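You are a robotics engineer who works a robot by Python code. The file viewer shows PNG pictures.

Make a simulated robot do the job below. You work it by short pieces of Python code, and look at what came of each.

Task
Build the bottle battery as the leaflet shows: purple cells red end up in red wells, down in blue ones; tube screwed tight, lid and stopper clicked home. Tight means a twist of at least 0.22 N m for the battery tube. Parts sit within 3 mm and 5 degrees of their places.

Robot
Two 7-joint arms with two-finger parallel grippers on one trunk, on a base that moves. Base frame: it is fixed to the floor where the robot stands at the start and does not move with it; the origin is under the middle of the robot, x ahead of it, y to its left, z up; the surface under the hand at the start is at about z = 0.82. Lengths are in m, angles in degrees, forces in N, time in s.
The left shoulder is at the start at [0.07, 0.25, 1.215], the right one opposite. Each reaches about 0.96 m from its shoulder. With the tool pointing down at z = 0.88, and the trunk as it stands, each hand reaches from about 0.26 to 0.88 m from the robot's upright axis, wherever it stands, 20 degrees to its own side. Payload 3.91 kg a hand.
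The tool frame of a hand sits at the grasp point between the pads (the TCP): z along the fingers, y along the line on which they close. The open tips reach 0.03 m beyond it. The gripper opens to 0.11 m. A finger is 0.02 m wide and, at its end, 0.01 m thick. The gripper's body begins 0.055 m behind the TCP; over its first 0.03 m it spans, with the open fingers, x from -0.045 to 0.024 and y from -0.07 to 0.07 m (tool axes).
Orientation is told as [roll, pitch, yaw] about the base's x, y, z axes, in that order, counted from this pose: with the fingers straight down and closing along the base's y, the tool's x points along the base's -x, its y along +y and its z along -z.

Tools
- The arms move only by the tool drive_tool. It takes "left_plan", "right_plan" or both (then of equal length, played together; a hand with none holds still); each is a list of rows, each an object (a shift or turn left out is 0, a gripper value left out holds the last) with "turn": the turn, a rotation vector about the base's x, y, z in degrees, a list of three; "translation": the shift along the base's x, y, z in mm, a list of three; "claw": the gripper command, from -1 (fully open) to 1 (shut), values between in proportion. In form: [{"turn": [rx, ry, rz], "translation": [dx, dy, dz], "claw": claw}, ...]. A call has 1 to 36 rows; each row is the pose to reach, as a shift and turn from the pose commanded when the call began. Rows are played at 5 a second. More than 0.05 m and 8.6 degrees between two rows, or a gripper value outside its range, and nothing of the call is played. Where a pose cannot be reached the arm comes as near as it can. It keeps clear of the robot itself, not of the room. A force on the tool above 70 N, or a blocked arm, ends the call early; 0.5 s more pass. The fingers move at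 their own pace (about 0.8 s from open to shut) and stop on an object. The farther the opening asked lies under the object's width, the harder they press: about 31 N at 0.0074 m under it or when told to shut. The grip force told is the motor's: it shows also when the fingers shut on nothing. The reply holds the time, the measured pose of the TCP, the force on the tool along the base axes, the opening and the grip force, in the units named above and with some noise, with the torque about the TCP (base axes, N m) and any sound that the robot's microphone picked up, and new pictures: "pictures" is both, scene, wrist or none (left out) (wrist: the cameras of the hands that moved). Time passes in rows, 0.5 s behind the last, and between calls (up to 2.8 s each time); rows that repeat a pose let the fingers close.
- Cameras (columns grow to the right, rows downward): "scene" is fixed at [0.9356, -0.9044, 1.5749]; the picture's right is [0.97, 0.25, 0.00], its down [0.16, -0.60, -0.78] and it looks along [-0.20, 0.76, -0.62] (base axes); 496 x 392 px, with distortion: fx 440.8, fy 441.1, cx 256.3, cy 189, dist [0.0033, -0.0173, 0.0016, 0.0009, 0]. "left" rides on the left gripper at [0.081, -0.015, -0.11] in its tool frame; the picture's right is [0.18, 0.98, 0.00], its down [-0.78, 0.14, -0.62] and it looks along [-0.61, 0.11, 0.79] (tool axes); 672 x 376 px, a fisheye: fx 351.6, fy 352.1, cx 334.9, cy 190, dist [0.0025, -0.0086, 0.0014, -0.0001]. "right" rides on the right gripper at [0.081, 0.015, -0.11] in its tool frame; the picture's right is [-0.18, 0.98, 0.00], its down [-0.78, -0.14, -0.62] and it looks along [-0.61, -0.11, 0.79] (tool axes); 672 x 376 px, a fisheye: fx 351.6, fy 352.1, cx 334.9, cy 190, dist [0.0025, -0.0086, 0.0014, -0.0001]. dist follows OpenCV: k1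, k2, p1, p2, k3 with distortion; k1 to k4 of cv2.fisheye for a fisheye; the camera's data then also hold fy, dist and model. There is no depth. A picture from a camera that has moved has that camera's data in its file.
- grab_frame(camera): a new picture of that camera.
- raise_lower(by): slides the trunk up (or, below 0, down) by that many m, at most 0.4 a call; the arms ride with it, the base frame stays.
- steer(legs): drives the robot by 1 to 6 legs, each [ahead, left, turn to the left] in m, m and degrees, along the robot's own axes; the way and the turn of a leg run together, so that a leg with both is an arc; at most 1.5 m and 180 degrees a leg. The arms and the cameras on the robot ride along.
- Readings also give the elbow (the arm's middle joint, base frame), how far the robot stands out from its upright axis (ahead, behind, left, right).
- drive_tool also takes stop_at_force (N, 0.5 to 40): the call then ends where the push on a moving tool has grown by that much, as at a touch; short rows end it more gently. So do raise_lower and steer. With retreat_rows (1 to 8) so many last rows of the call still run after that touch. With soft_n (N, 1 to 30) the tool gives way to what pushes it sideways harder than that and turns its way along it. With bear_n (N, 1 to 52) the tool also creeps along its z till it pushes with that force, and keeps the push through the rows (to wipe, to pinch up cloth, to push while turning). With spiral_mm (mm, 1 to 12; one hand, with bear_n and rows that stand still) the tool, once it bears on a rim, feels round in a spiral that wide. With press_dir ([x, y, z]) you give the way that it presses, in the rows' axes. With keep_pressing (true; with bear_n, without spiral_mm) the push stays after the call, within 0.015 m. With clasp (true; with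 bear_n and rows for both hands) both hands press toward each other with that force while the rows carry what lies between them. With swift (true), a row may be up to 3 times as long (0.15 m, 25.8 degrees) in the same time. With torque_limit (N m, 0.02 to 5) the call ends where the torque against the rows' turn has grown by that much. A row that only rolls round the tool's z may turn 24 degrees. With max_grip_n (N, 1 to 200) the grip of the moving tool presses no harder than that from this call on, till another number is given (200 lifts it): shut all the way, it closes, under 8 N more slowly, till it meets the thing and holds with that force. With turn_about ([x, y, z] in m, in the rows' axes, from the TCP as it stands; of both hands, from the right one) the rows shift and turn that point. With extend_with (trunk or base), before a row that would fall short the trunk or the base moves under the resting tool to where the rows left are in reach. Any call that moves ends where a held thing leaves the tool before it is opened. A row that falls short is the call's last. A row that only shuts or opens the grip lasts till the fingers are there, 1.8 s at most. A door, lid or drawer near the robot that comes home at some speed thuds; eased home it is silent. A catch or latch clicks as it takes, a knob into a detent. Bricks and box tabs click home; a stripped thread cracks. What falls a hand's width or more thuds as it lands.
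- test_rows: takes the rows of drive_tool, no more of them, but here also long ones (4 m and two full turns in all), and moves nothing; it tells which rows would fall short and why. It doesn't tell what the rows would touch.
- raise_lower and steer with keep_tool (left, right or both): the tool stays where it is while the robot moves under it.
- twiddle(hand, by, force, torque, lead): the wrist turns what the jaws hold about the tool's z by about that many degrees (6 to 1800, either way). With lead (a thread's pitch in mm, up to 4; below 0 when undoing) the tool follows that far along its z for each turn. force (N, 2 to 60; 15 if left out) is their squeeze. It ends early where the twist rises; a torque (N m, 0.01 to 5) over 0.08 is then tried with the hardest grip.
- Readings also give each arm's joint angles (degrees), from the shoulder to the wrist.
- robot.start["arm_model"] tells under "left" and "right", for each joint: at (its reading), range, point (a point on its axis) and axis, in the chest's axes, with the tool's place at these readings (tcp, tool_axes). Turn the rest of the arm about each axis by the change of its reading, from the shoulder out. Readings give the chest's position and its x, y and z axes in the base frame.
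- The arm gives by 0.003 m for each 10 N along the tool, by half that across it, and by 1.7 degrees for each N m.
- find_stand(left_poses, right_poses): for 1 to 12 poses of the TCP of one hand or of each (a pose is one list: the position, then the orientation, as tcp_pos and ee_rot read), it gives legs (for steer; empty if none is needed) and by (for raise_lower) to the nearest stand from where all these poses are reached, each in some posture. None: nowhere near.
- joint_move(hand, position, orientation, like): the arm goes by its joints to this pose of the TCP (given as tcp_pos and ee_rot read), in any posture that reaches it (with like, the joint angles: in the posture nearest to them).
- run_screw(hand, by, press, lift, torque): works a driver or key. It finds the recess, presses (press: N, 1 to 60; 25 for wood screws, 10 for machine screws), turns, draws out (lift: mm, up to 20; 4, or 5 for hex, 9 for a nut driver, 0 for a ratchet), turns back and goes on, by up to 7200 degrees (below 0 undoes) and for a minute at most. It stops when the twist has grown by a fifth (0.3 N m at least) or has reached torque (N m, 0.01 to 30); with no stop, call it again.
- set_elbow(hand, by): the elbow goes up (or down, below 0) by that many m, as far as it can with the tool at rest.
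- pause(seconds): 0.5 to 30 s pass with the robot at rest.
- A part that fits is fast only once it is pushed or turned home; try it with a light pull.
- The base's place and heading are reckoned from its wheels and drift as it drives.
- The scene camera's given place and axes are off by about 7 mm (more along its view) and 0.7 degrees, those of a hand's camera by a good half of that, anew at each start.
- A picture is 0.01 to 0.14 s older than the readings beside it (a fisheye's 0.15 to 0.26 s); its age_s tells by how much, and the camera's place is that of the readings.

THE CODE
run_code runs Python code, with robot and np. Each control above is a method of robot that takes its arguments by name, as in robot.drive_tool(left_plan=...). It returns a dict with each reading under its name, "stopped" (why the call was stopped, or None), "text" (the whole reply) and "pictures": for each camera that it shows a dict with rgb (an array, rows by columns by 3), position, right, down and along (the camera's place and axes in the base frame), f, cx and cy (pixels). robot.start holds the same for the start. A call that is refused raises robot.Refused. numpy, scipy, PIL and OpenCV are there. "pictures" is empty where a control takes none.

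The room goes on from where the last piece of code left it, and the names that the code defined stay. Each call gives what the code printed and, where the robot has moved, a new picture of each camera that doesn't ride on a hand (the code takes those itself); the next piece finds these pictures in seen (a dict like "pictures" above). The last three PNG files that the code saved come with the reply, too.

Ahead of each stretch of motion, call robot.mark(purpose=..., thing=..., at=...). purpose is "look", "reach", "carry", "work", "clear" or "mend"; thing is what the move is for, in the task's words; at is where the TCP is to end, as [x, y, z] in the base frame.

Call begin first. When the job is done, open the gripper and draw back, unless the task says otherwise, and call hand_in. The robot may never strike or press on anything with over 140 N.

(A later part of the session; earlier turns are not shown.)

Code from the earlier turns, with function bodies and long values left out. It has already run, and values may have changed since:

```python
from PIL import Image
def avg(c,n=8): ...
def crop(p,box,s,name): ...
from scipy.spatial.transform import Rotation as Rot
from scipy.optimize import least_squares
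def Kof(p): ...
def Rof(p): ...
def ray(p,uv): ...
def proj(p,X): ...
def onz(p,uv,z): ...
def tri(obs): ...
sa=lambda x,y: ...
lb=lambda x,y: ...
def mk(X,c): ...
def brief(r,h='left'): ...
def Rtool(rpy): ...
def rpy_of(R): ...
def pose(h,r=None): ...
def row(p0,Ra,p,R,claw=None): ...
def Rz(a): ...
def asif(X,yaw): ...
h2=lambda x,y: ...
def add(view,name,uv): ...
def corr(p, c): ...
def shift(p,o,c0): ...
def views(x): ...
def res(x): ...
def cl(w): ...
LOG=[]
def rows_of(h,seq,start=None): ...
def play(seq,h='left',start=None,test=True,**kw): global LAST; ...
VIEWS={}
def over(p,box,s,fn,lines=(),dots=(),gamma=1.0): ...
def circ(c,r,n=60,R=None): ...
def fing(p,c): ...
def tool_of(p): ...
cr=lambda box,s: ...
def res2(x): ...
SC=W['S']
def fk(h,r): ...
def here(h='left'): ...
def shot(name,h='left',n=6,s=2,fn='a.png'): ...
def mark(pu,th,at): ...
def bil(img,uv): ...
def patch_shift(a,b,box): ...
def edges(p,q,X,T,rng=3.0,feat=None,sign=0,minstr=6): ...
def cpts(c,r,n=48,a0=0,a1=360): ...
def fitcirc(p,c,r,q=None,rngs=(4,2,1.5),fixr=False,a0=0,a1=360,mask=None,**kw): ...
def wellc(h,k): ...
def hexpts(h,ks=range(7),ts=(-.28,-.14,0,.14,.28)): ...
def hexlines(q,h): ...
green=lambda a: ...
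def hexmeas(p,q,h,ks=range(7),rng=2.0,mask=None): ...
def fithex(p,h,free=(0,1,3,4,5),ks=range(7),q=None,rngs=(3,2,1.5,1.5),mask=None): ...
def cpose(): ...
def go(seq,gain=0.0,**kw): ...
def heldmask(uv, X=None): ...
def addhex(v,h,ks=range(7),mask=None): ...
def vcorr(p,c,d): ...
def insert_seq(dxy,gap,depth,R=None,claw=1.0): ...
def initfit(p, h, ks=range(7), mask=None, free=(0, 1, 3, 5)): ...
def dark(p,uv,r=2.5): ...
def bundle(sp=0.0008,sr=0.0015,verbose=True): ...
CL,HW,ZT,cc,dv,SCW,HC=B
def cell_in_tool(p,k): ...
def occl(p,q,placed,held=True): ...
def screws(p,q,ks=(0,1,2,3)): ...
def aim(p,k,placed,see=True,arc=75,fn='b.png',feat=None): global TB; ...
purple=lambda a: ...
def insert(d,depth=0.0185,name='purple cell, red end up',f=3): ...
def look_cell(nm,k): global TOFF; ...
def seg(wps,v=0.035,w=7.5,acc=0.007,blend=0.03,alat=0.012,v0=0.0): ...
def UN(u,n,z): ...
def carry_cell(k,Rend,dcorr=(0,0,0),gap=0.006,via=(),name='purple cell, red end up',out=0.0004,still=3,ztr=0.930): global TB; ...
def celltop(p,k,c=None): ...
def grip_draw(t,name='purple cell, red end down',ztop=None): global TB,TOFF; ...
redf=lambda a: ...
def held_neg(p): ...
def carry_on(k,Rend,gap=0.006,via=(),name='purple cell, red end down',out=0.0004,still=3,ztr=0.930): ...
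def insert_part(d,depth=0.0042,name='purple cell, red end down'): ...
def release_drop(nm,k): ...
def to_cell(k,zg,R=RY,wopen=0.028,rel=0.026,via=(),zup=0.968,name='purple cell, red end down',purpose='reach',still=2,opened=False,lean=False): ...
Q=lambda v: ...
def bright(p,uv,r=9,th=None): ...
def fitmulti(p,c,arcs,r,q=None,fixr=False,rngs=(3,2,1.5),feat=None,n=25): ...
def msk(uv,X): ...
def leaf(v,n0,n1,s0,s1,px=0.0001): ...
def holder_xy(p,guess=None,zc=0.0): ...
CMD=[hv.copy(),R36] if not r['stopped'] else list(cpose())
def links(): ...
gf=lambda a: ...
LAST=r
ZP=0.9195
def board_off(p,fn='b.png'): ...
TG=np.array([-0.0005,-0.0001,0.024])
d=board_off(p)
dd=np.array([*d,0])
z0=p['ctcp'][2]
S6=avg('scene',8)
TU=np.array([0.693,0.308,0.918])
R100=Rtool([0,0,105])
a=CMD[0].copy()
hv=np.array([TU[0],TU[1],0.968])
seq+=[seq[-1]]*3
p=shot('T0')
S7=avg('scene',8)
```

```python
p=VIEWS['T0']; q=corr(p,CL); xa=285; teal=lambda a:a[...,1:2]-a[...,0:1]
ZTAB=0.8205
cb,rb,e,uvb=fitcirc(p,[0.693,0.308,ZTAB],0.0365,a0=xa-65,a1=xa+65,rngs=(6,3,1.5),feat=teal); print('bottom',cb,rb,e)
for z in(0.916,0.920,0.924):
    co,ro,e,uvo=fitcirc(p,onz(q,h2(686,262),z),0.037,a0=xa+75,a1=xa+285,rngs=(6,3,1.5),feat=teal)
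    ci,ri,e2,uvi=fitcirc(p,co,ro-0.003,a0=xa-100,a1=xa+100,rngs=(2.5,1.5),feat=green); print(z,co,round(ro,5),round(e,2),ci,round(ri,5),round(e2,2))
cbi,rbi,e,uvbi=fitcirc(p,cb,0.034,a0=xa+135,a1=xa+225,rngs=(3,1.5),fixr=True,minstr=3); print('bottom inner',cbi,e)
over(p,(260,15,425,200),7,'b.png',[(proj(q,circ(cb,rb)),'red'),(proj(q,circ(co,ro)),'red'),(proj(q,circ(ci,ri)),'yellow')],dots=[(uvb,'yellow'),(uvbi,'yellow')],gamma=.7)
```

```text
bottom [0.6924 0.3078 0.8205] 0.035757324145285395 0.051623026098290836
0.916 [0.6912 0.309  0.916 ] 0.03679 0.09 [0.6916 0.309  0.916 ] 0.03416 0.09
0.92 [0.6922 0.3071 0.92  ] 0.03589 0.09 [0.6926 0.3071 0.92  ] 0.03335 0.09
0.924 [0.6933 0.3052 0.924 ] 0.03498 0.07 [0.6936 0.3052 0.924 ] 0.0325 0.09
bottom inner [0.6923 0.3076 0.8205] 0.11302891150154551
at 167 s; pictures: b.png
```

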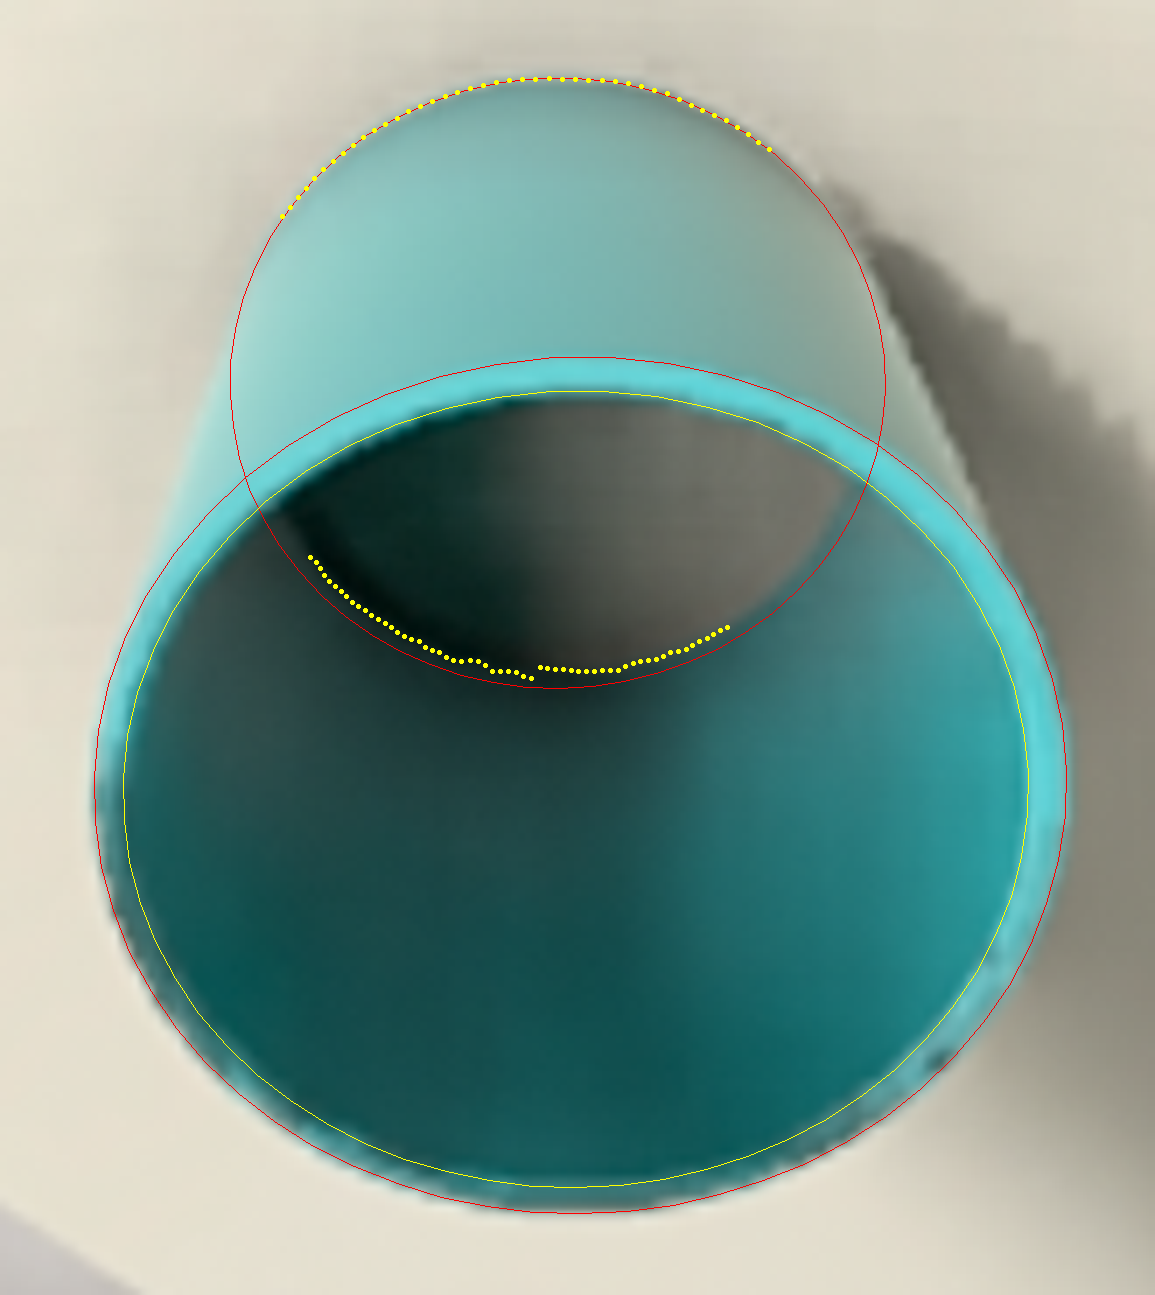

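```python
TU=np.array([0.6922,0.3075,0.9192]); m=cpose()
g=CMD[0]+(np.array([TU[0],TU[1],0.921])-m[0]-m[1]@[-0.0005,0,0])
Rg=Rot.from_rotvec(-0.7*Rot.from_matrix(m[1]@R100.T).as_rotvec()).as_matrix()@R100
mark('reach','tube',g)
seq=seg([(CMD[0],CMD[1],cl(.10)),(g,Rg,cl(.085))],v=0.015,acc=0.004)+[(g,Rg,cl(.085))]*2
r=go(seq); p=shot('T1'); q=corr(p,CL)
co,ro,e,uvo=fitcirc(p,TU,0.0361,a0=xa+115,a1=xa+245,rngs=(4,2,1.5),feat=teal,fixr=True)
ci,ri,e2,uvi=fitcirc(p,co,0.0335,a0=xa-80,a1=xa+80,rngs=(2.5,1.5),feat=green,fixr=True)
cb,rb,e3,uvb=fitcirc(p,[*TU[:2],ZTAB],0.036,a0=xa-55,a1=xa+55,rngs=(3,1.5),feat=teal,fixr=True)
for nm,X in(('top outer',co),('top inner',ci),('bottom',cb)): print(nm,X,(p['cRt'].T@(X-p['ctcp'])*1000).round(2))
```

```text
9 rows; err mm [ 0.1 -0.7 -1.2]
t 169.3 stop None | left [0.693, 0.3056, 0.9212] [-0.1, 0.0, 105.1] F [0.0, 0.3, 0.3] M [0.0, 0.01, 0.03] open 0.0848 grip 0.0 q [62.5, 77.6, -105.7, 71.5, 99.1, -47.7, 117.6] elb [0.4127, 0.3473, 1.3585]
   >> left joints allow a turn about the tool's z of: [290.0, -50.0]
   >> stops so far: 1
  C err mm [-1.3 -0.6 -0.4] deg [ 0.18 -0.02 -0.02]
T1 cam-derived [0.6915 0.3057 0.922 ] [ -0.1   -0.06 104.98] reading [0.693  0.3056 0.9212]
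top outer [0.6918 0.3079 0.9192] [-2.07 -0.84  2.76]
top inner [0.6922 0.3073 0.9192] [-1.39 -1.07  2.76]
bottom [0.6921 0.3077 0.8205] [ -1.69  -0.9  101.46]
at 169 s; pictures: scene, a.png
```

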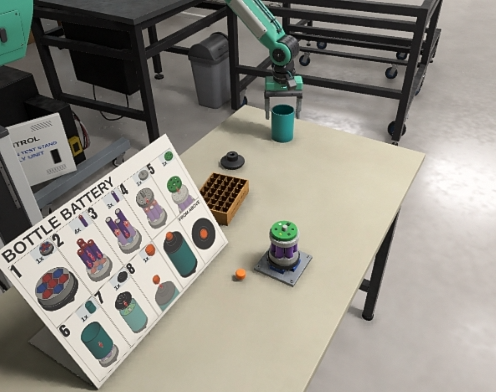

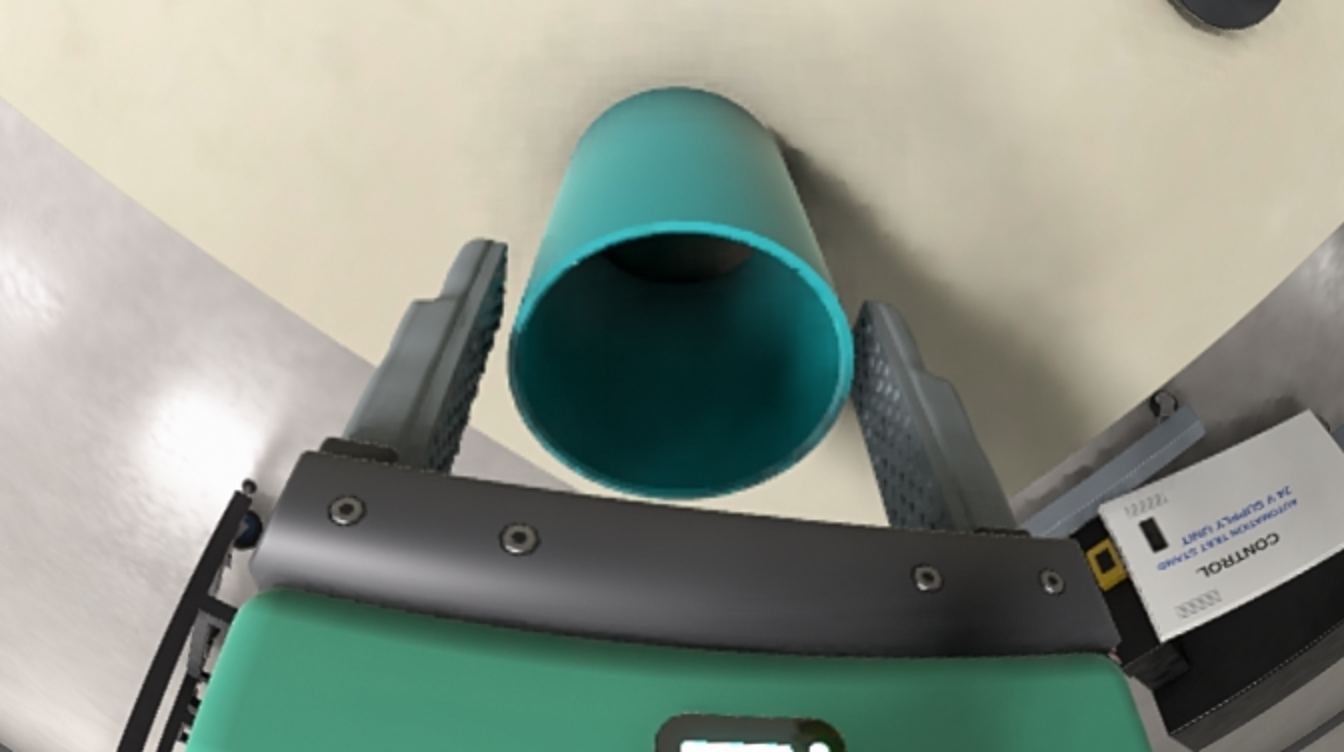

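```python
m=cpose(); a=CMD[0]+m[1]@[-0.0012,-0.0009,0]; TT=np.array([-0.0005,0.0,0.1012])
R110=Rz(5)@Rg
hv=np.array([0.8097,-0.2359,0.926])-Rtool([0,0,110])@TT
mark('carry','tube',hv)
seq=[(a,Rg,cl(.081)),(a,Rg,cl(.078)),(a,Rg,1.0)]+seg([(a,Rg,1.0),(a+[0,0,.09],Rg,1.0),([0.785,-0.12,1.065],R110,1.0),([hv[0],hv[1],1.065],R110,1.0),(hv,R110,1.0)],blend=[0,.06,.06,.018,0],v=0.04,acc=0.007); seq+=[seq[-1]]*3
print(len(seq))
r=go(seq); p=shot('T2'); hc=holder_xy(p)
S7=avg('scene',8); over(S7,(245,170,325,285),10,'b.png')
```

```text
31
31 rows; err mm [-1.4  0.9 -1.1]
t 176.6 stop None | left [0.8085, -0.2355, 1.0261] [0.0, 0.4, 109.9] F [0.8, -0.3, -1.0] M [0.0, -0.01, -0.02] open 0.0723 grip 30.8 q [76.5, 26.9, -95.8, 58.5, 85.7, -73.1, 164.0] elb [0.5797, 0.0419, 1.3276]
   >> left joints allow a turn about the tool's z of: [330.0, -10.0]
   >> stops so far: 1
  C err mm [-1.1  0.8 -1.6] deg [-0.07 -0.09 -0.21]
T2 cam-derived [ 0.8088 -0.2356  1.0256] [ -0.1    0.21 109.79] reading [ 0.8085 -0.2355  1.0261]
holder by screws [ 0.8095 -0.2363] 0 by drum [ 0.8119 -0.237 ] 0.18
at 177 s; pictures: scene, a.png, b.png
```

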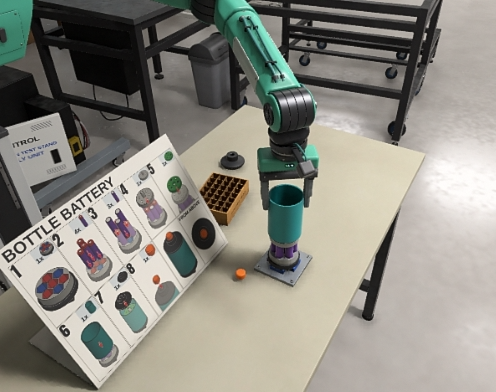

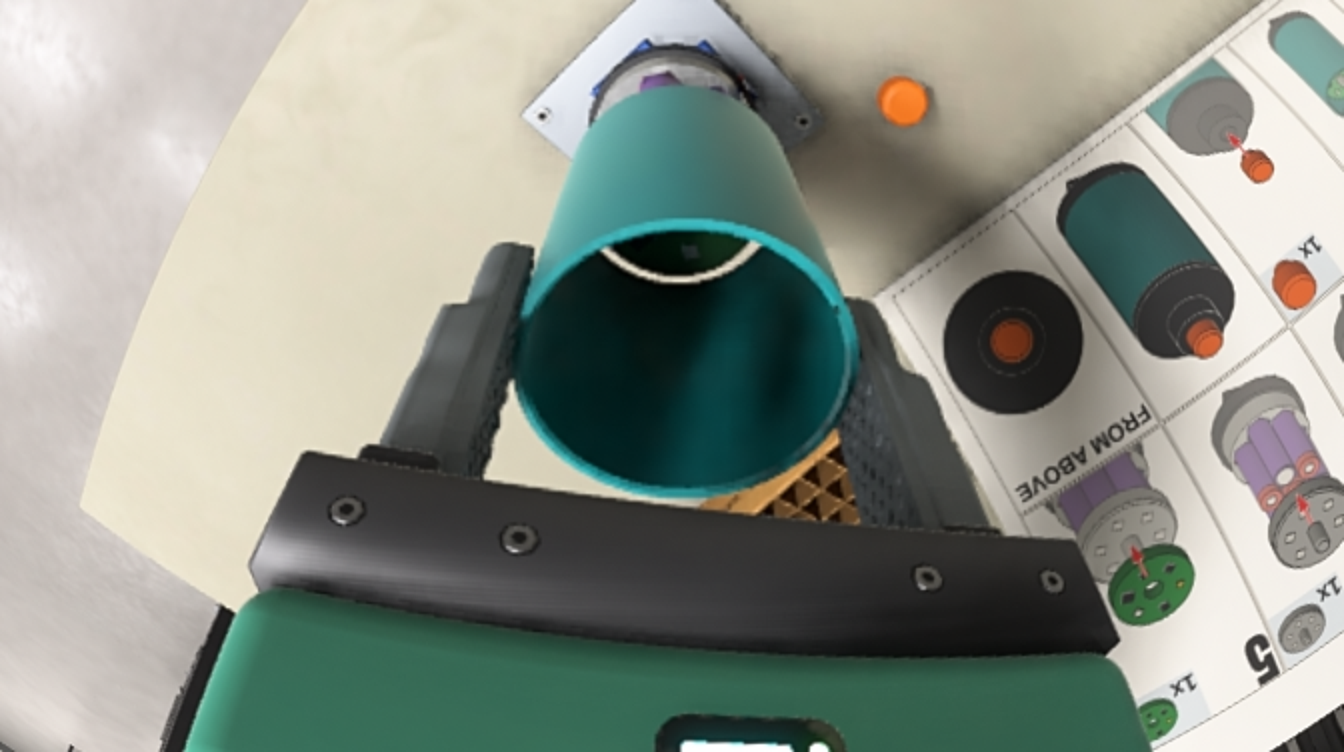

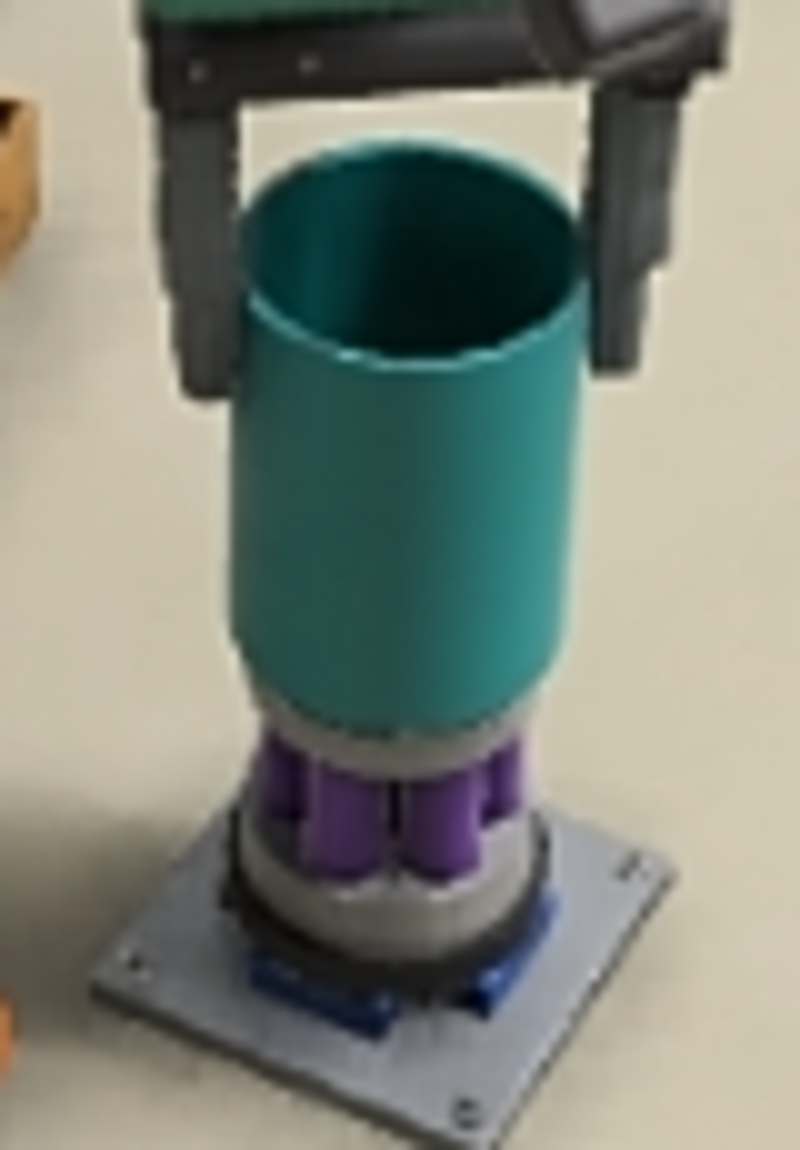

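```python
p=VIEWS['T2']; q=corr(p,CL); xa=289.8
lum=lambda a:a.mean(2,keepdims=True)
def tube_off(p,plate=True,fn='b.png'):
    q=corr(p,CL); xa=np.degrees(np.arctan2(p['cRt'][1,0],p['cRt'][0,0])); b=p['ctcp']+p['cRt']@TT
    cb,_,e3,uvb=fitcirc(p,b,0.036,a0=xa-55,a1=xa+55,rngs=(3,1.5),feat=teal,fixr=True)
    co,_,e,uvo=fitcirc(p,b+[0,0,.0987],0.0361,a0=xa+115,a1=xa+245,rngs=(3,1.5),feat=teal,fixr=True)
    print('tube bottom',cb,round(e3,2),'tool',(p['cRt'].T@(cb-p['ctcp'])*1000).round(1),'top',co)
    ln=[(proj(q,circ(cb,.036)),'red')]; dots=[(uvb,'yellow')]
    if plate:
        res_=[]
        for c_,r_,sg in ((cb,0.0337,0),(np.array([cb[0],cb[1],ZP-.001]),0.0326,1)):
            best=[]
            X,T=cpts(c_,r_,40,xa+135,xa+225)
            for s in(1,-1):
                uv,nn,ok=edges(p,q,X,T,4,feat=lum,sign=s,minstr=25); Y=onz(q,uv[ok],c_[2]); best.append((np.hypot(*(Y-c_)[:,:2].T).mean(),Y,uv[ok]))
            best.sort(key=lambda x:-x[0]); _,Y,uv=best[sg]
            s=least_squares(lambda x:(np.hypot(Y[:,0]-x[0],Y[:,1]-x[1])-r_)*1000,c_[:2],loss='cauchy',f_scale=.2,x_scale=.001); res_.append(s.x); dots.append((uv,'lime' if sg else 'magenta'))
        print('inner far edge ->',res_[0],'plate far edge ->',res_[1],'plate - tube mm',(res_[1]-res_[0])*1000)
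    over(p,(255,10,425,160),7,fn,ln,dots,gamma=.7)
    return cb
cb=tube_off(p)
S_=[np.array([*SCW[2*k:2*k+2],SCW[6]]) for k in range(3)]; S_.append(S_[1]+S_[2]-S_[0])
for uv in((542,116),(802,121)):
    u=dark(p,h2(*uv),2); X=onz(q,u,SCW[6]); k=np.argmin([np.linalg.norm(X-s) for s in S_]); print(k,(X-S_[k])*1000)
for g_ in([.8095,-.2363],[.8075,-.2363],[.8085,-.2343]):
    print(fitcirc(p,[*g_,0.8525],0.0330,a0=xa-55,a1=xa+55,rngs=(1.5,1.2),fixr=True)[::2][:2],fitcirc(p,[*g_,HW[2]],0.0328,a0=xa-50,a1=xa+50,rngs=(1.5,1.2),fixr=True)[::2][:2])
over(p,(280,10,395,70),11,'c.png',hexlines(q,HW)[4:6]+[(proj(q,circ([*HW[:2],.8525],.033)),'red'),(proj(q,circ(HW[:3],.0328)),'cyan')],gamma=.9)
```

```text
tube bottom [ 0.8088 -0.2351  0.9244] 0.07 tool [ -0.8  -0.  101.2] top [ 0.8085 -0.2346  1.0231]
Traceback (most recent call last):
  File "code77", line 22, in <module>
    cb=tube_off(p)
  File "code77", line 16, in tube_off
    uv,nn,ok=edges(p,q,X,T,4,feat=lum,sign=s,minstr=25); Y=onz(q,uv[ok],c_[2]); best.append((np.hypot(*(Y-c_)[:,:2].T).mean(),Y,uv[ok]))
                                                                                                       ~~~~~~^^^^^^
IndexError: too many indices for array: array is 1-dimensional, but 2 were indexed
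at 177 s; pictures: none, as the robot has not moved
```

```python
b=p['ctcp']+p['cRt']@TT; cb=np.array([0.8088,-0.2351,0.9244])
over(p,(290,105,395,150),12,'b.png',[(proj(q,circ(cb,.0337)),'red'),(proj(q,circ([cb[0],cb[1],ZP-.001],.0326)),'cyan')])
# radial brightness profile across the gap
for a in (-35,-20,0,20,35):
    u_=np.array([np.cos(np.radians(xa+180+a)),np.sin(np.radians(xa+180+a)),0]); rs=np.arange(.026,.042,.0001)
    uv=proj(q,np.array([cb[0],cb[1],ZP-.001])+rs[:,None]*u_); L_=bil(lum(p['f64']),uv)[:,0]; th=(L_.max()+L_.min())/2; i=np.where(L_>th)[0]
    Y=onz(q,uv[i[-1]],cb[2]); print(a,'plate edge r',round(rs[i[0]]*1000,2),'tube inner r',round(np.hypot(*(Y-cb)[:2])*1000,2))
S_=[np.array([*SCW[2*k:2*k+2],SCW[6]]) for k in range(3)]; S_.append(S_[1]+S_[2]-S_[0])
for uv in((542,116),(802,121)):
    u=dark(p,h2(*uv),2); X=onz(q,u,SCW[6]); k=np.argmin([np.linalg.norm(X-s) for s in S_]); print(k,(X-S_[k])*1000)
for g_ in([.8095,-.2363],[.8075,-.2363],[.8085,-.2343]):
    print(fitcirc(p,[*g_,0.8525],0.0330,a0=xa-55,a1=xa+55,rngs=(1.5,1.2),fixr=True)[::2][:2],fitcirc(p,[*g_,HW[2]],0.0328,a0=xa-50,a1=xa+50,rngs=(1.5,1.2),fixr=True)[::2][:2])
over(p,(280,10,395,70),11,'c.png',hexlines(q,HW)[4:6]+[(proj(q,circ([*HW[:2],.8525],.033)),'red'),(proj(q,circ(HW[:3],.0328)),'cyan')],gamma=.9)
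```

```text
-35 plate edge r 26.0 tube inner r 34.06
-20 plate edge r 34.2 tube inner r 34.13
0 plate edge r 34.7 tube inner r 34.19
20 plate edge r 34.6 tube inner r 34.35
35 plate edge r 34.2 tube inner r 33.94
1 [-0.0432  3.1966  0.    ]
2 [0.2444 3.6015 0.    ]
(array([ 0.8104, -0.2365,  0.8525]), 0.25282257905923783) (array([ 0.8108, -0.2351,  0.8678]), 0.12289544451367374)
(array([ 0.8075, -0.2365,  0.8525]), 0.2801785932561099) (array([ 0.8074, -0.2362,  0.8678]), 0.4310162292921055)
(array([ 0.8077, -0.2355,  0.8525]), 0.36410738839209866) (array([ 0.8088, -0.2329,  0.8678]), 0.1407949689904639)
at 177 s; pictures: b.png, c.png
```

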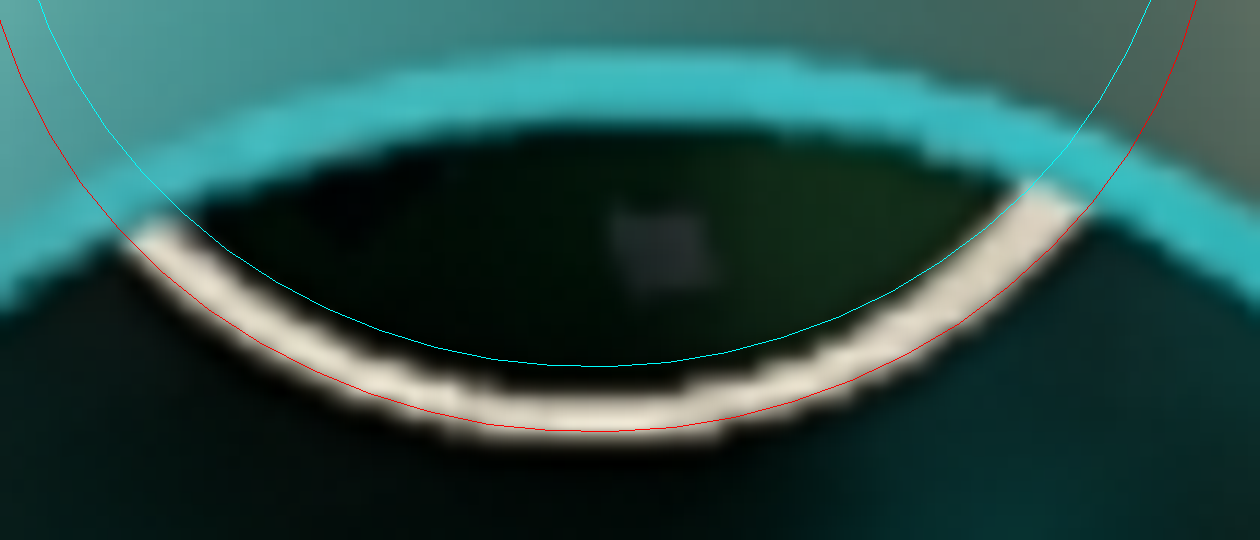

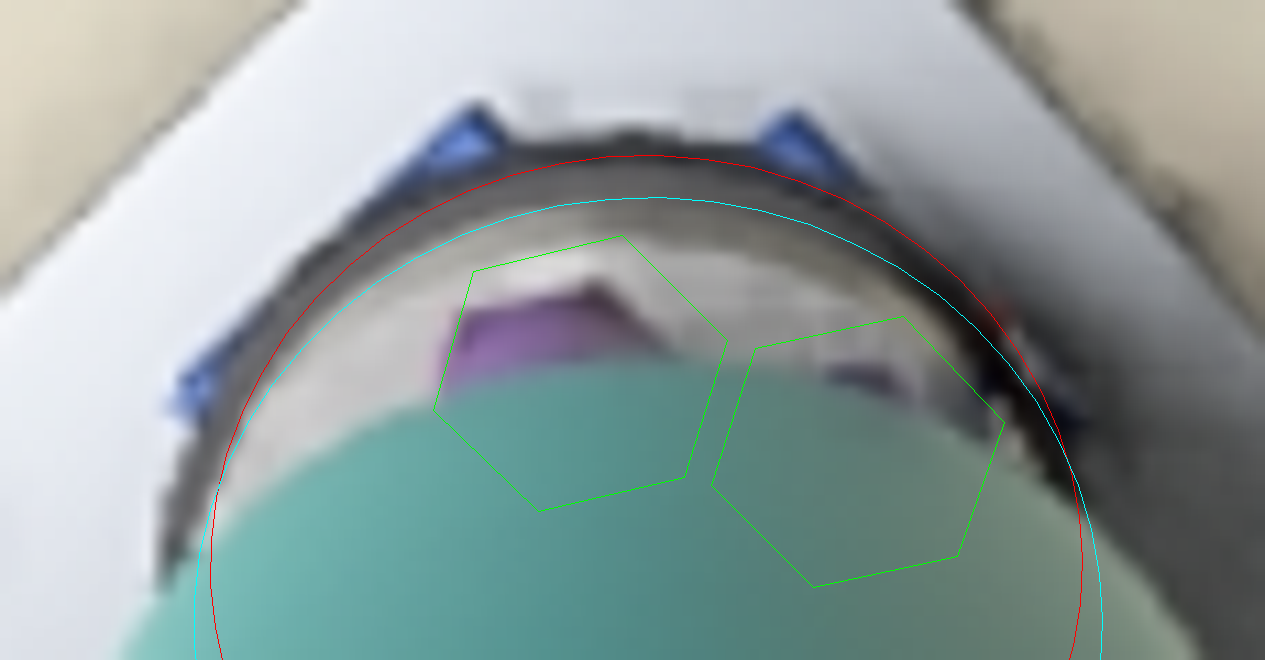

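```python
a=CMD[0].copy(); dd=np.array([0.0001,0.0021,0]); z0=p['ctcp'][2]
zs=[.001,.0025,.004,.0055,.007,.009,.0125,.017,.022,.027,.032,.037,.042,.047,.051,.054,.056,.058,.060,.0625,.065,.067,.069,.071,.073,.075]
seq=[(a+dd*(0.7 if i==0 else 1)-[0,0,z],CMD[1],1.0) for i,z in enumerate(zs)]
mark('carry','tube',a+dd-[0,0,.068])
r=go(seq,stop_at_force=4); p=shot('T3'); print('down',z0-p['ctcp'][2],'tube bottom z',p['ctcp'][2]-TT[2])
S7=avg('scene',8); over(S7,(245,180,325,285),10,'b.png')
```

```text
26 rows; err mm [-0.9 -0.   5. ]
t 182.2 stop stopped in row 26 (left hand): the force on the tool changed by as much as was asked; the commanded pose now lies on the row's line, as far along as the tool got | left [0.8091, -0.2343, 0.9572] [-0.1, 0.3, 109.9] F [1.2, -1.5, -0.4] M [0.02, -0.04, -0.01] open 0.0723 grip 31.2 q [71.0, 23.2, -96.3, 50.6, 84.8, -67.9, 160.5] elb [0.5698, 0.0218, 1.2872]
   >> left joints allow a turn about the tool's z of: [330.0, -10.0]
   >> stops so far: 1
   >> stopped in row 26 (left hand): the force on the tool changed by as much as was asked; the commanded pose now lies on the row's line, as far along as the tool got
T3 cam-derived [ 0.8091 -0.2338  0.9575] [ -0.07   0.24 109.91] reading [ 0.8091 -0.2343  0.9572]
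down 0.06804269120147943 tube bottom z 0.8563359024272071
at 182 s; pictures: scene, a.png, b.png
```

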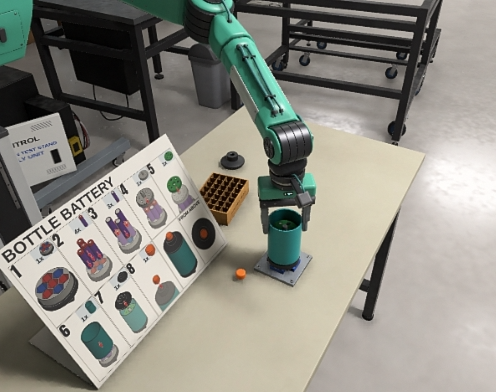

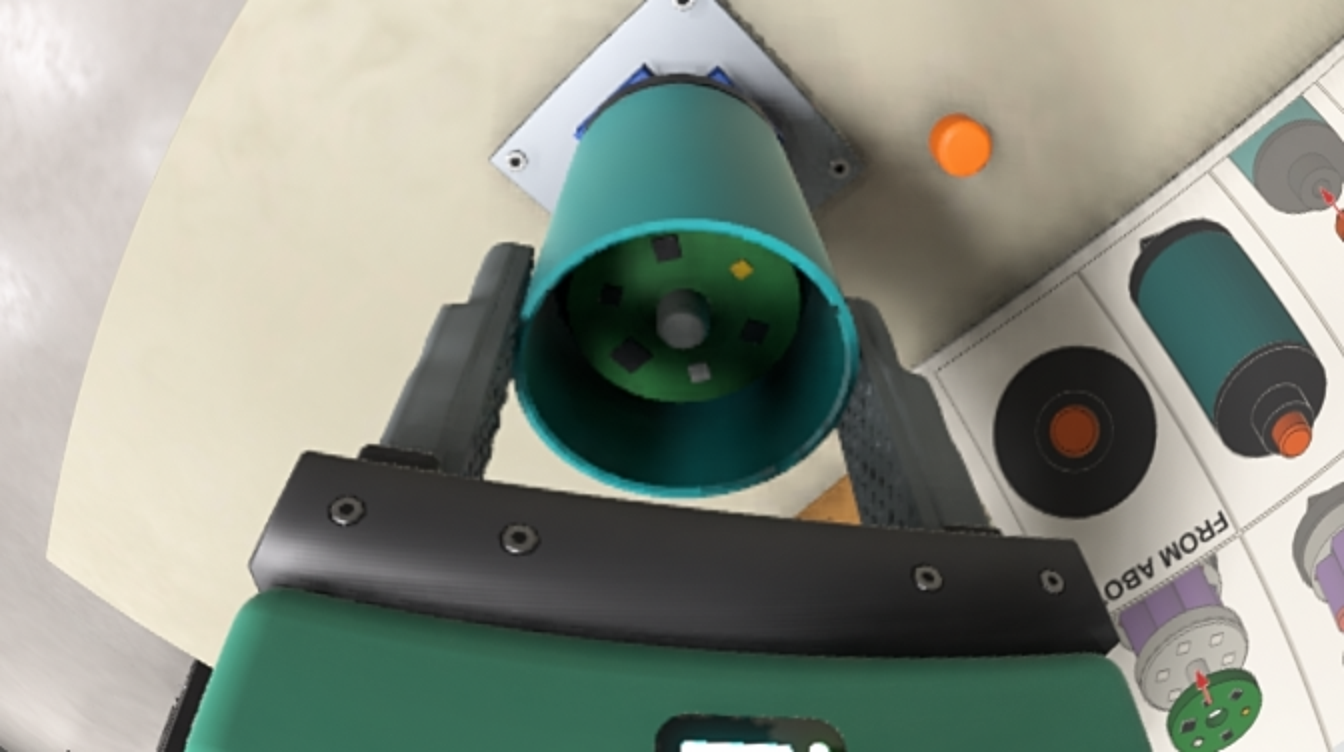

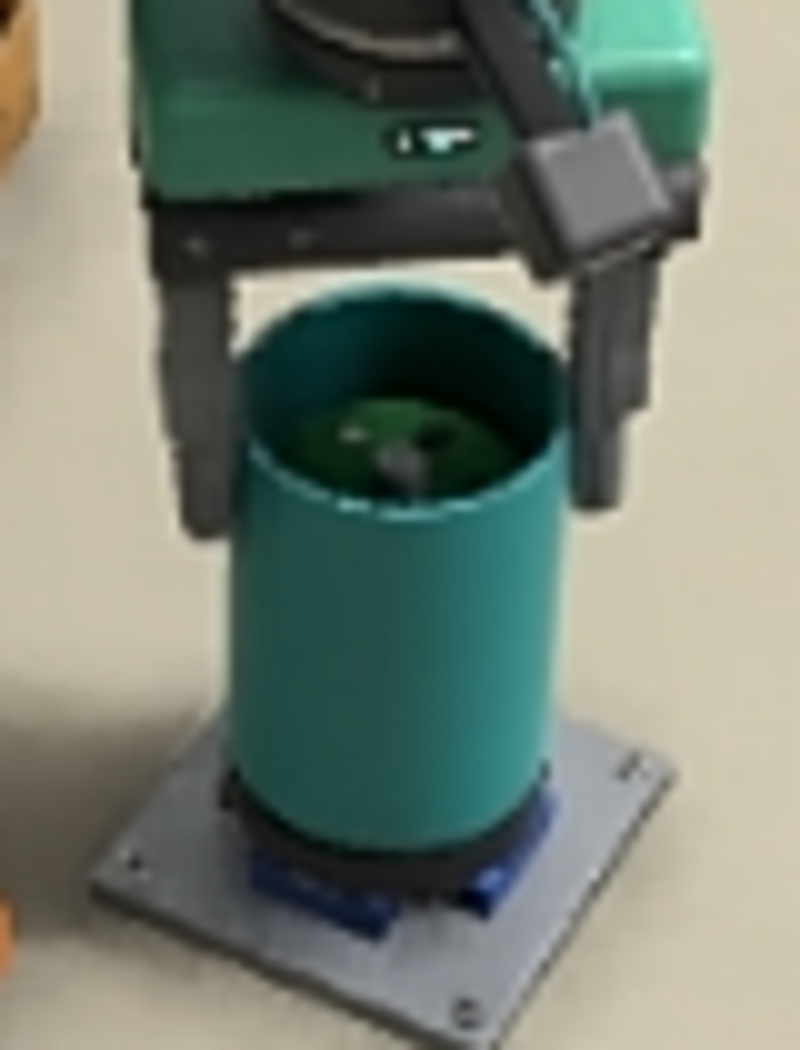

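```python
def turn_cw(angs,**kw):
    global LAST
    rows=[{'turn':[0,0,-float(x)],'claw':1.0} for x in angs]
    t_=robot.test_rows(left_plan=rows)['text']; assert 'every row' in t_,t_
    m0=cpose(); mark('work','tube',m0[0]-[0,0,.002])
    r=robot.drive_tool(left_plan=rows,**kw); LAST=r; LOG.append(r); brief(r); m=cpose(); CMD[0],CMD[1]=m
    print('turned',((rpy_of(m0[1])[2]-rpy_of(m[1])[2])%360).round(1),'dz mm',((m[0]-m0[0])*1000).round(1),'tube bottom z',round(m[0][2]-TT[2],4)); return r
angs=np.cumsum([2,5]+[8]*27+[5,2])
r=turn_cw(angs,bear_n=4,torque_limit=0.3,max_grip_n=16)
p=shot('T4')
```

```text
t 188.8 stop None | left [0.8095, -0.2321, 0.9552] [0.2, 0.2, -119.8] F [1.5, -2.0, 2.4] M [-0.04, -0.02, 0.0] open 0.0724 grip 15.5 q [68.6, 23.1, -90.7, 50.2, 79.9, -70.2, -69.5] elb [0.5675, 0.021, 1.2743]
   >> left joints allow a turn about the tool's z of: [100.0, -240.0]
   >> stops so far: 1
turned 229.7 dz mm [ 1.2 -1.7 -1. ] tube bottom z 0.8554
T4 cam-derived [ 0.8103 -0.2355  0.9566] [   0.09    0.18 -119.79] reading [ 0.8095 -0.2321  0.9552]
at 189 s; pictures: scene, a.png
```

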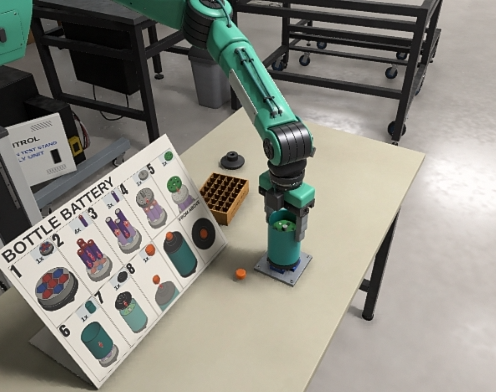

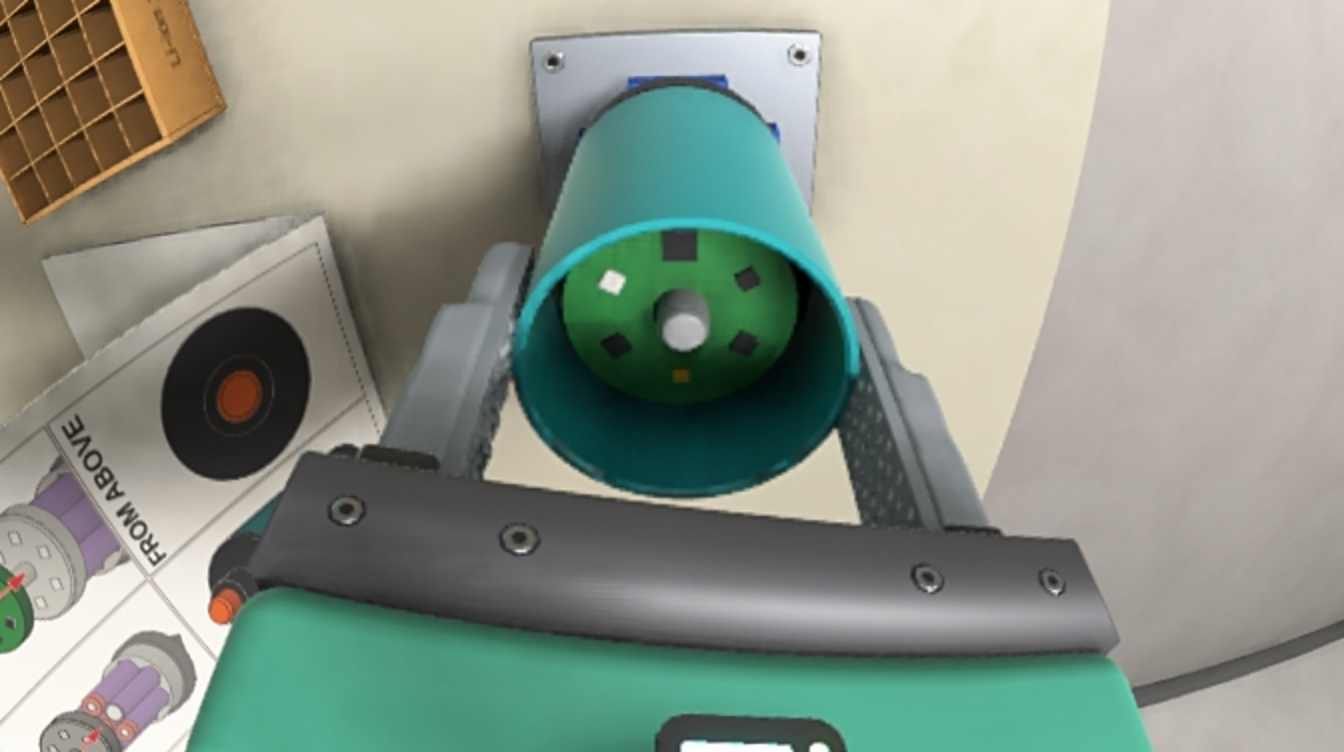

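```python
angs=np.cumsum([2,4]+[5]*16+[4,2])
r=turn_cw(angs,bear_n=4,torque_limit=0.3)
p=shot('T5')
```

```text
t 193.1 stop None | left [0.8095, -0.2362, 0.9561] [-0.1, 0.5, 148.1] F [2.3, -1.7, 1.6] M [-0.1, 0.01, 0.03] open 0.0724 grip 15.9 q [68.2, 23.2, -89.8, 50.5, 79.1, -70.2, -161.4] elb [0.5625, 0.0248, 1.2734]
   >> left joints allow a turn about the tool's z of: [10.0, -340.0]
   >> stops so far: 1
turned 92.0 dz mm [-1.7  1.  -0.3] tube bottom z 0.8551
T5 cam-derived [ 0.8086 -0.2345  0.9563] [ -0.17   0.48 148.18] reading [ 0.8095 -0.2362  0.9561]
at 193 s; pictures: scene, a.png
```

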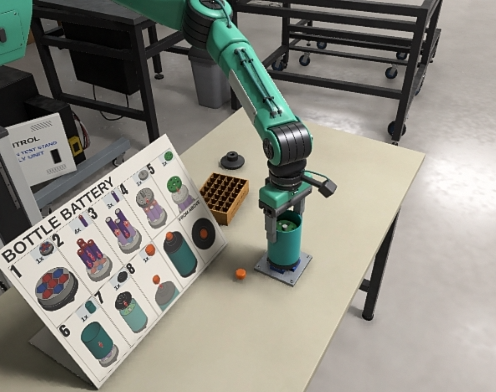

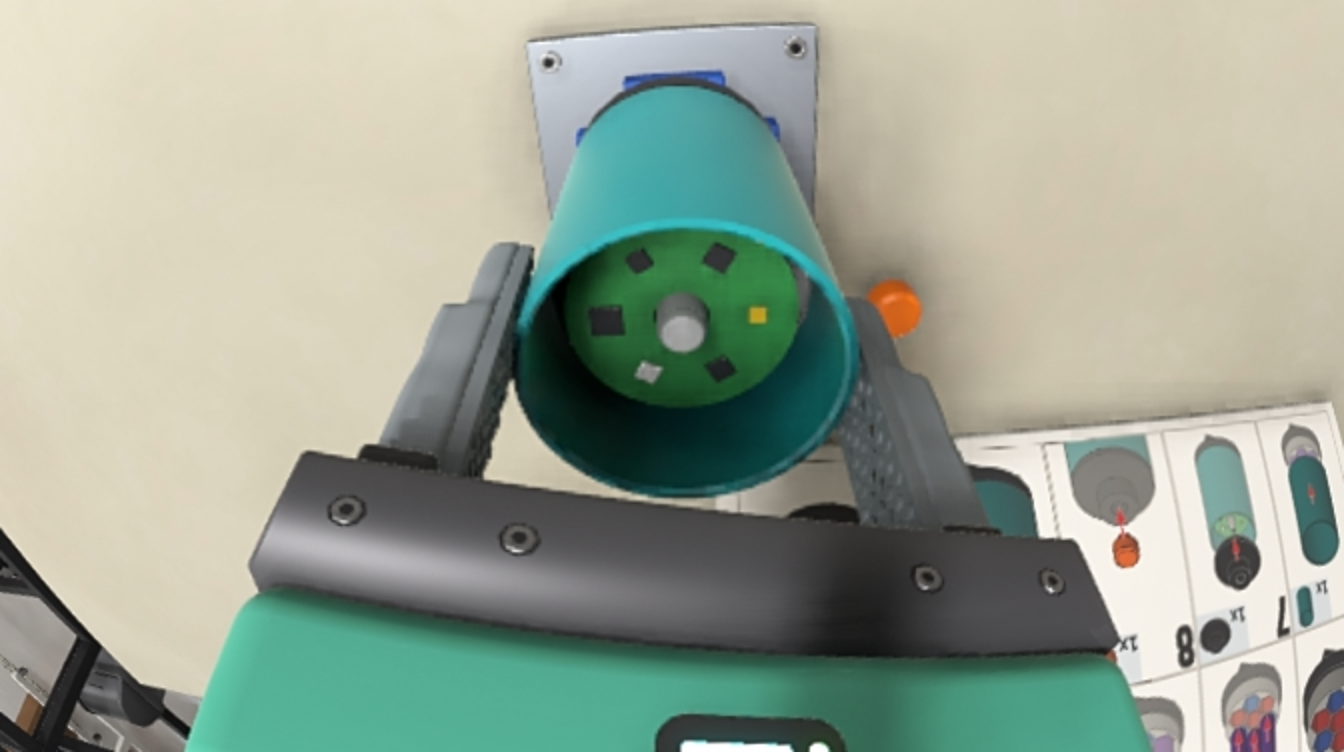

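```python
def board_depth(v):
    p=VIEWS[v]; q=corr(p,CL); xa=np.degrees(np.arctan2(p['cRt'][1,0],p['cRt'][0,0]))
    c=onz(q,h2(683,303),0.9275); c,r_,e,_=fitcirc(p,c,0.028,a0=xa+70,a1=xa+290,rngs=(4,2,1.5),feat=lambda a:a[...,1:2]-a[...,2:3],minstr=4)
    dcam=(q['position'][2]-0.9275)*0.028/r_
    co,ro,e2,_=fitcirc(p,p['ctcp']+p['cRt']@[-.001,0,.0025],0.0361,a0=xa+115,a1=xa+245,rngs=(3,1.5),feat=teal,fixr=True)
    print(v,'board r',round(r_*1000,2),round(e,2),'camera above board mm',round(dcam*1000,1),'rim in tool',(p['cRt'].T@(co-p['ctcp'])*1000).round(1))
for v in('T3','T4','T5'): board_depth(v)
def unwind(by,wopen=0.083):
    global LAST
    m=cpose(); yaw=rpy_of(m[1])[2]; fix=Rot.from_matrix(Rtool([0,0,yaw])@m[1].T)
    n=int(np.ceil(by/21))+2; s=np.r_[0.3,0.7,np.ones(n-4),0.7,0.3]; angs=np.cumsum(s)/s.sum()*by
    rows=[{'claw':cl(wopen)}]+[{'turn':(Rot.from_euler('z',x,degrees=True)*Rot.from_rotvec(fix.as_rotvec()*0.7*x/by)).as_rotvec(degrees=True).round(3).tolist(),'claw':cl(wopen)} for x in angs]
    rows+=[dict(rows[-1])]
    mark('work','tube',m[0])
    r=robot.drive_tool(left_plan=rows); LAST=r; LOG.append(r); brief(r); CMD[0],CMD[1]=cpose(); return r
r=unwind(300)
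p=shot('T6'); q=corr(p,CL); xa=np.degrees(np.arctan2(p['cRt'][1,0],p['cRt'][0,0]))
co,ro,e2,_=fitcirc(p,p['ctcp']+p['cRt']@[-.001,0,.0025],0.0361,a0=xa+115,a1=xa+245,rngs=(5,3,1.5),feat=teal,fixr=True); print((p['cRt'].T@(co-p['ctcp'])*1000).round(1))
```

```text
T3 board r 27.96 0.09 camera above board mm 142.9 rim in tool [-0.9 -0.1  2.5]
T4 board r 28.07 0.07 camera above board mm 141.3 rim in tool [-0.9  0.2  2.5]
T5 board r 28.04 0.04 camera above board mm 141.7 rim in tool [-0.8 -0.   2.5]
t 197.4 stop None | left [0.8093, -0.235, 0.9539] [0.3, -0.5, 88.4] F [1.0, 0.1, 0.2] M [0.01, 0.01, -0.01] open 0.0835 grip 0.0 q [60.8, 21.4, -71.3, 49.2, 64.6, -78.0, 135.7] elb [0.5465, 0.0186, 1.2325]
   >> left joints allow a turn about the tool's z of: [310.0, -40.0]
   >> stops so far: 1
T6 cam-derived [ 0.8083 -0.2348  0.9544] [ 0.17 -0.44 88.33] reading [ 0.8093 -0.235   0.9539]
[-1.7 -0.2  2.5]
at 197 s; pictures: scene, a.png
```

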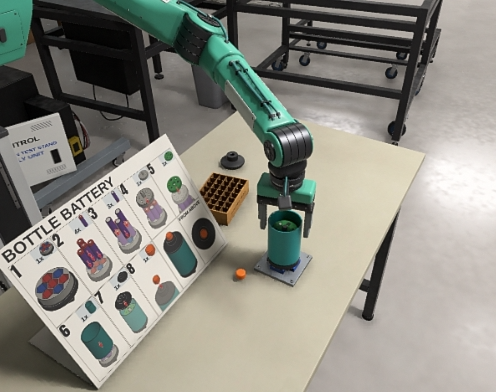

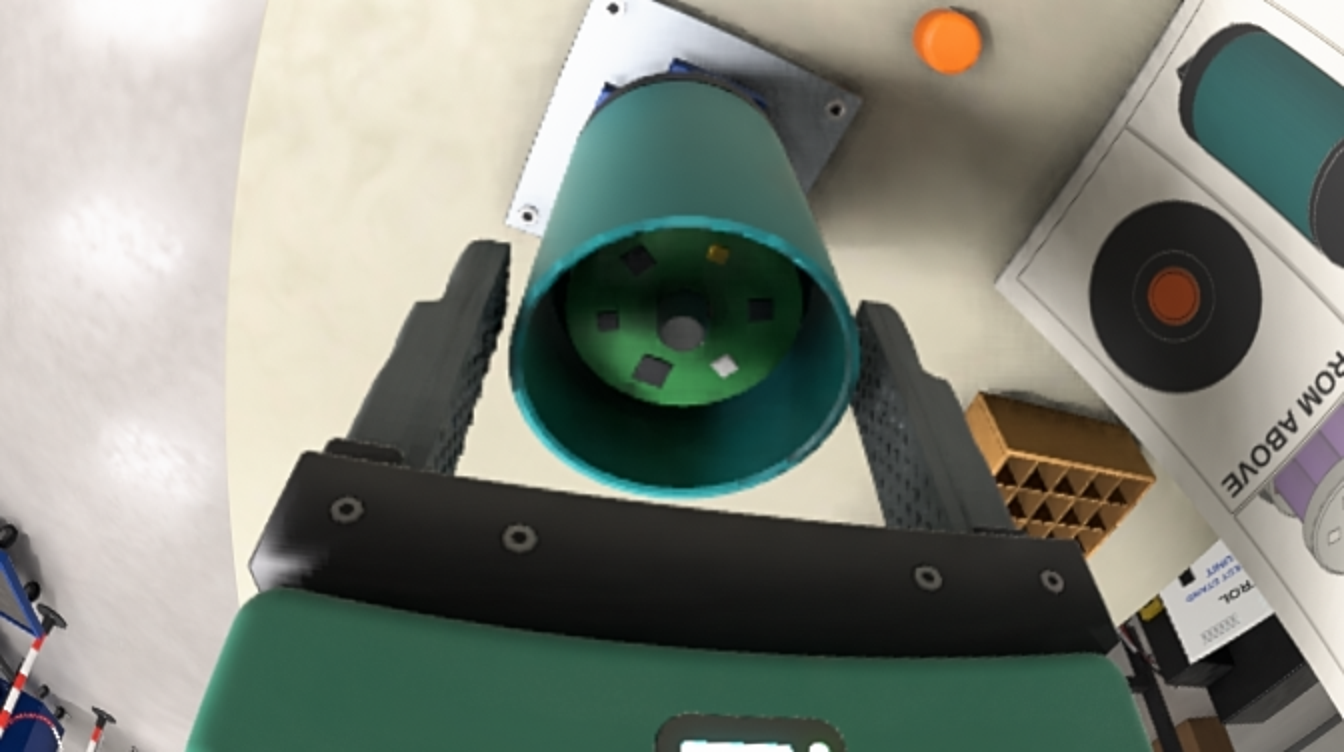

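```python
S8=avg('scene',16)
def tube_edge(S):
    F=teal(S['f64'])[...,0]; out=[]
    for u in range(276,292,2):
        col=F[252:272,u-1:u+2].mean(1); th=col[:5].mean()*0.5; i=np.where(col<th)[0][0]; out.append(252+i-1+(col[i-1]-th)/(col[i-1]-col[i]))
    return np.array(out)
e0,e1=tube_edge(S7),tube_edge(S8); print(e0.round(2),e1.round(2),(e1-e0).mean())
print('px per mm',proj(SC,[0.81,-0.272,0.855])-proj(SC,[0.81,-0.272,0.856]))
board_depth('T6')
a=over(S7,(255,235,315,285),12,None,gamma=.6); b=over(S8,(255,235,315,285),12,None,gamma=.6)
im=Image.new('RGB',(1440,600)); im.paste(a,(0,0)); im.paste(b,(720,0)); im.save('b.png')
ims=[over(VIEWS[v],(285,25,395,75),12,None,gamma=.6) for v in('T3','T5')]
im=Image.new('RGB',(1320,1200)); im.paste(ims[0],(0,0)); im.paste(ims[1],(0,600)); im.save('c.png')
```

```text
[263.09 263.71 264.15 264.33 264.36 264.29 264.08 263.63] [263.67 264.36 264.87 265.2  265.31 265.15 264.81 264.31] 0.7570314888153078
px per mm [-0.0124  0.3091]
T6 board r 27.92 0.08 camera above board mm 138.9 rim in tool [-1.7 -0.2  2.5]
at 197 s; pictures: b.png, c.png
```

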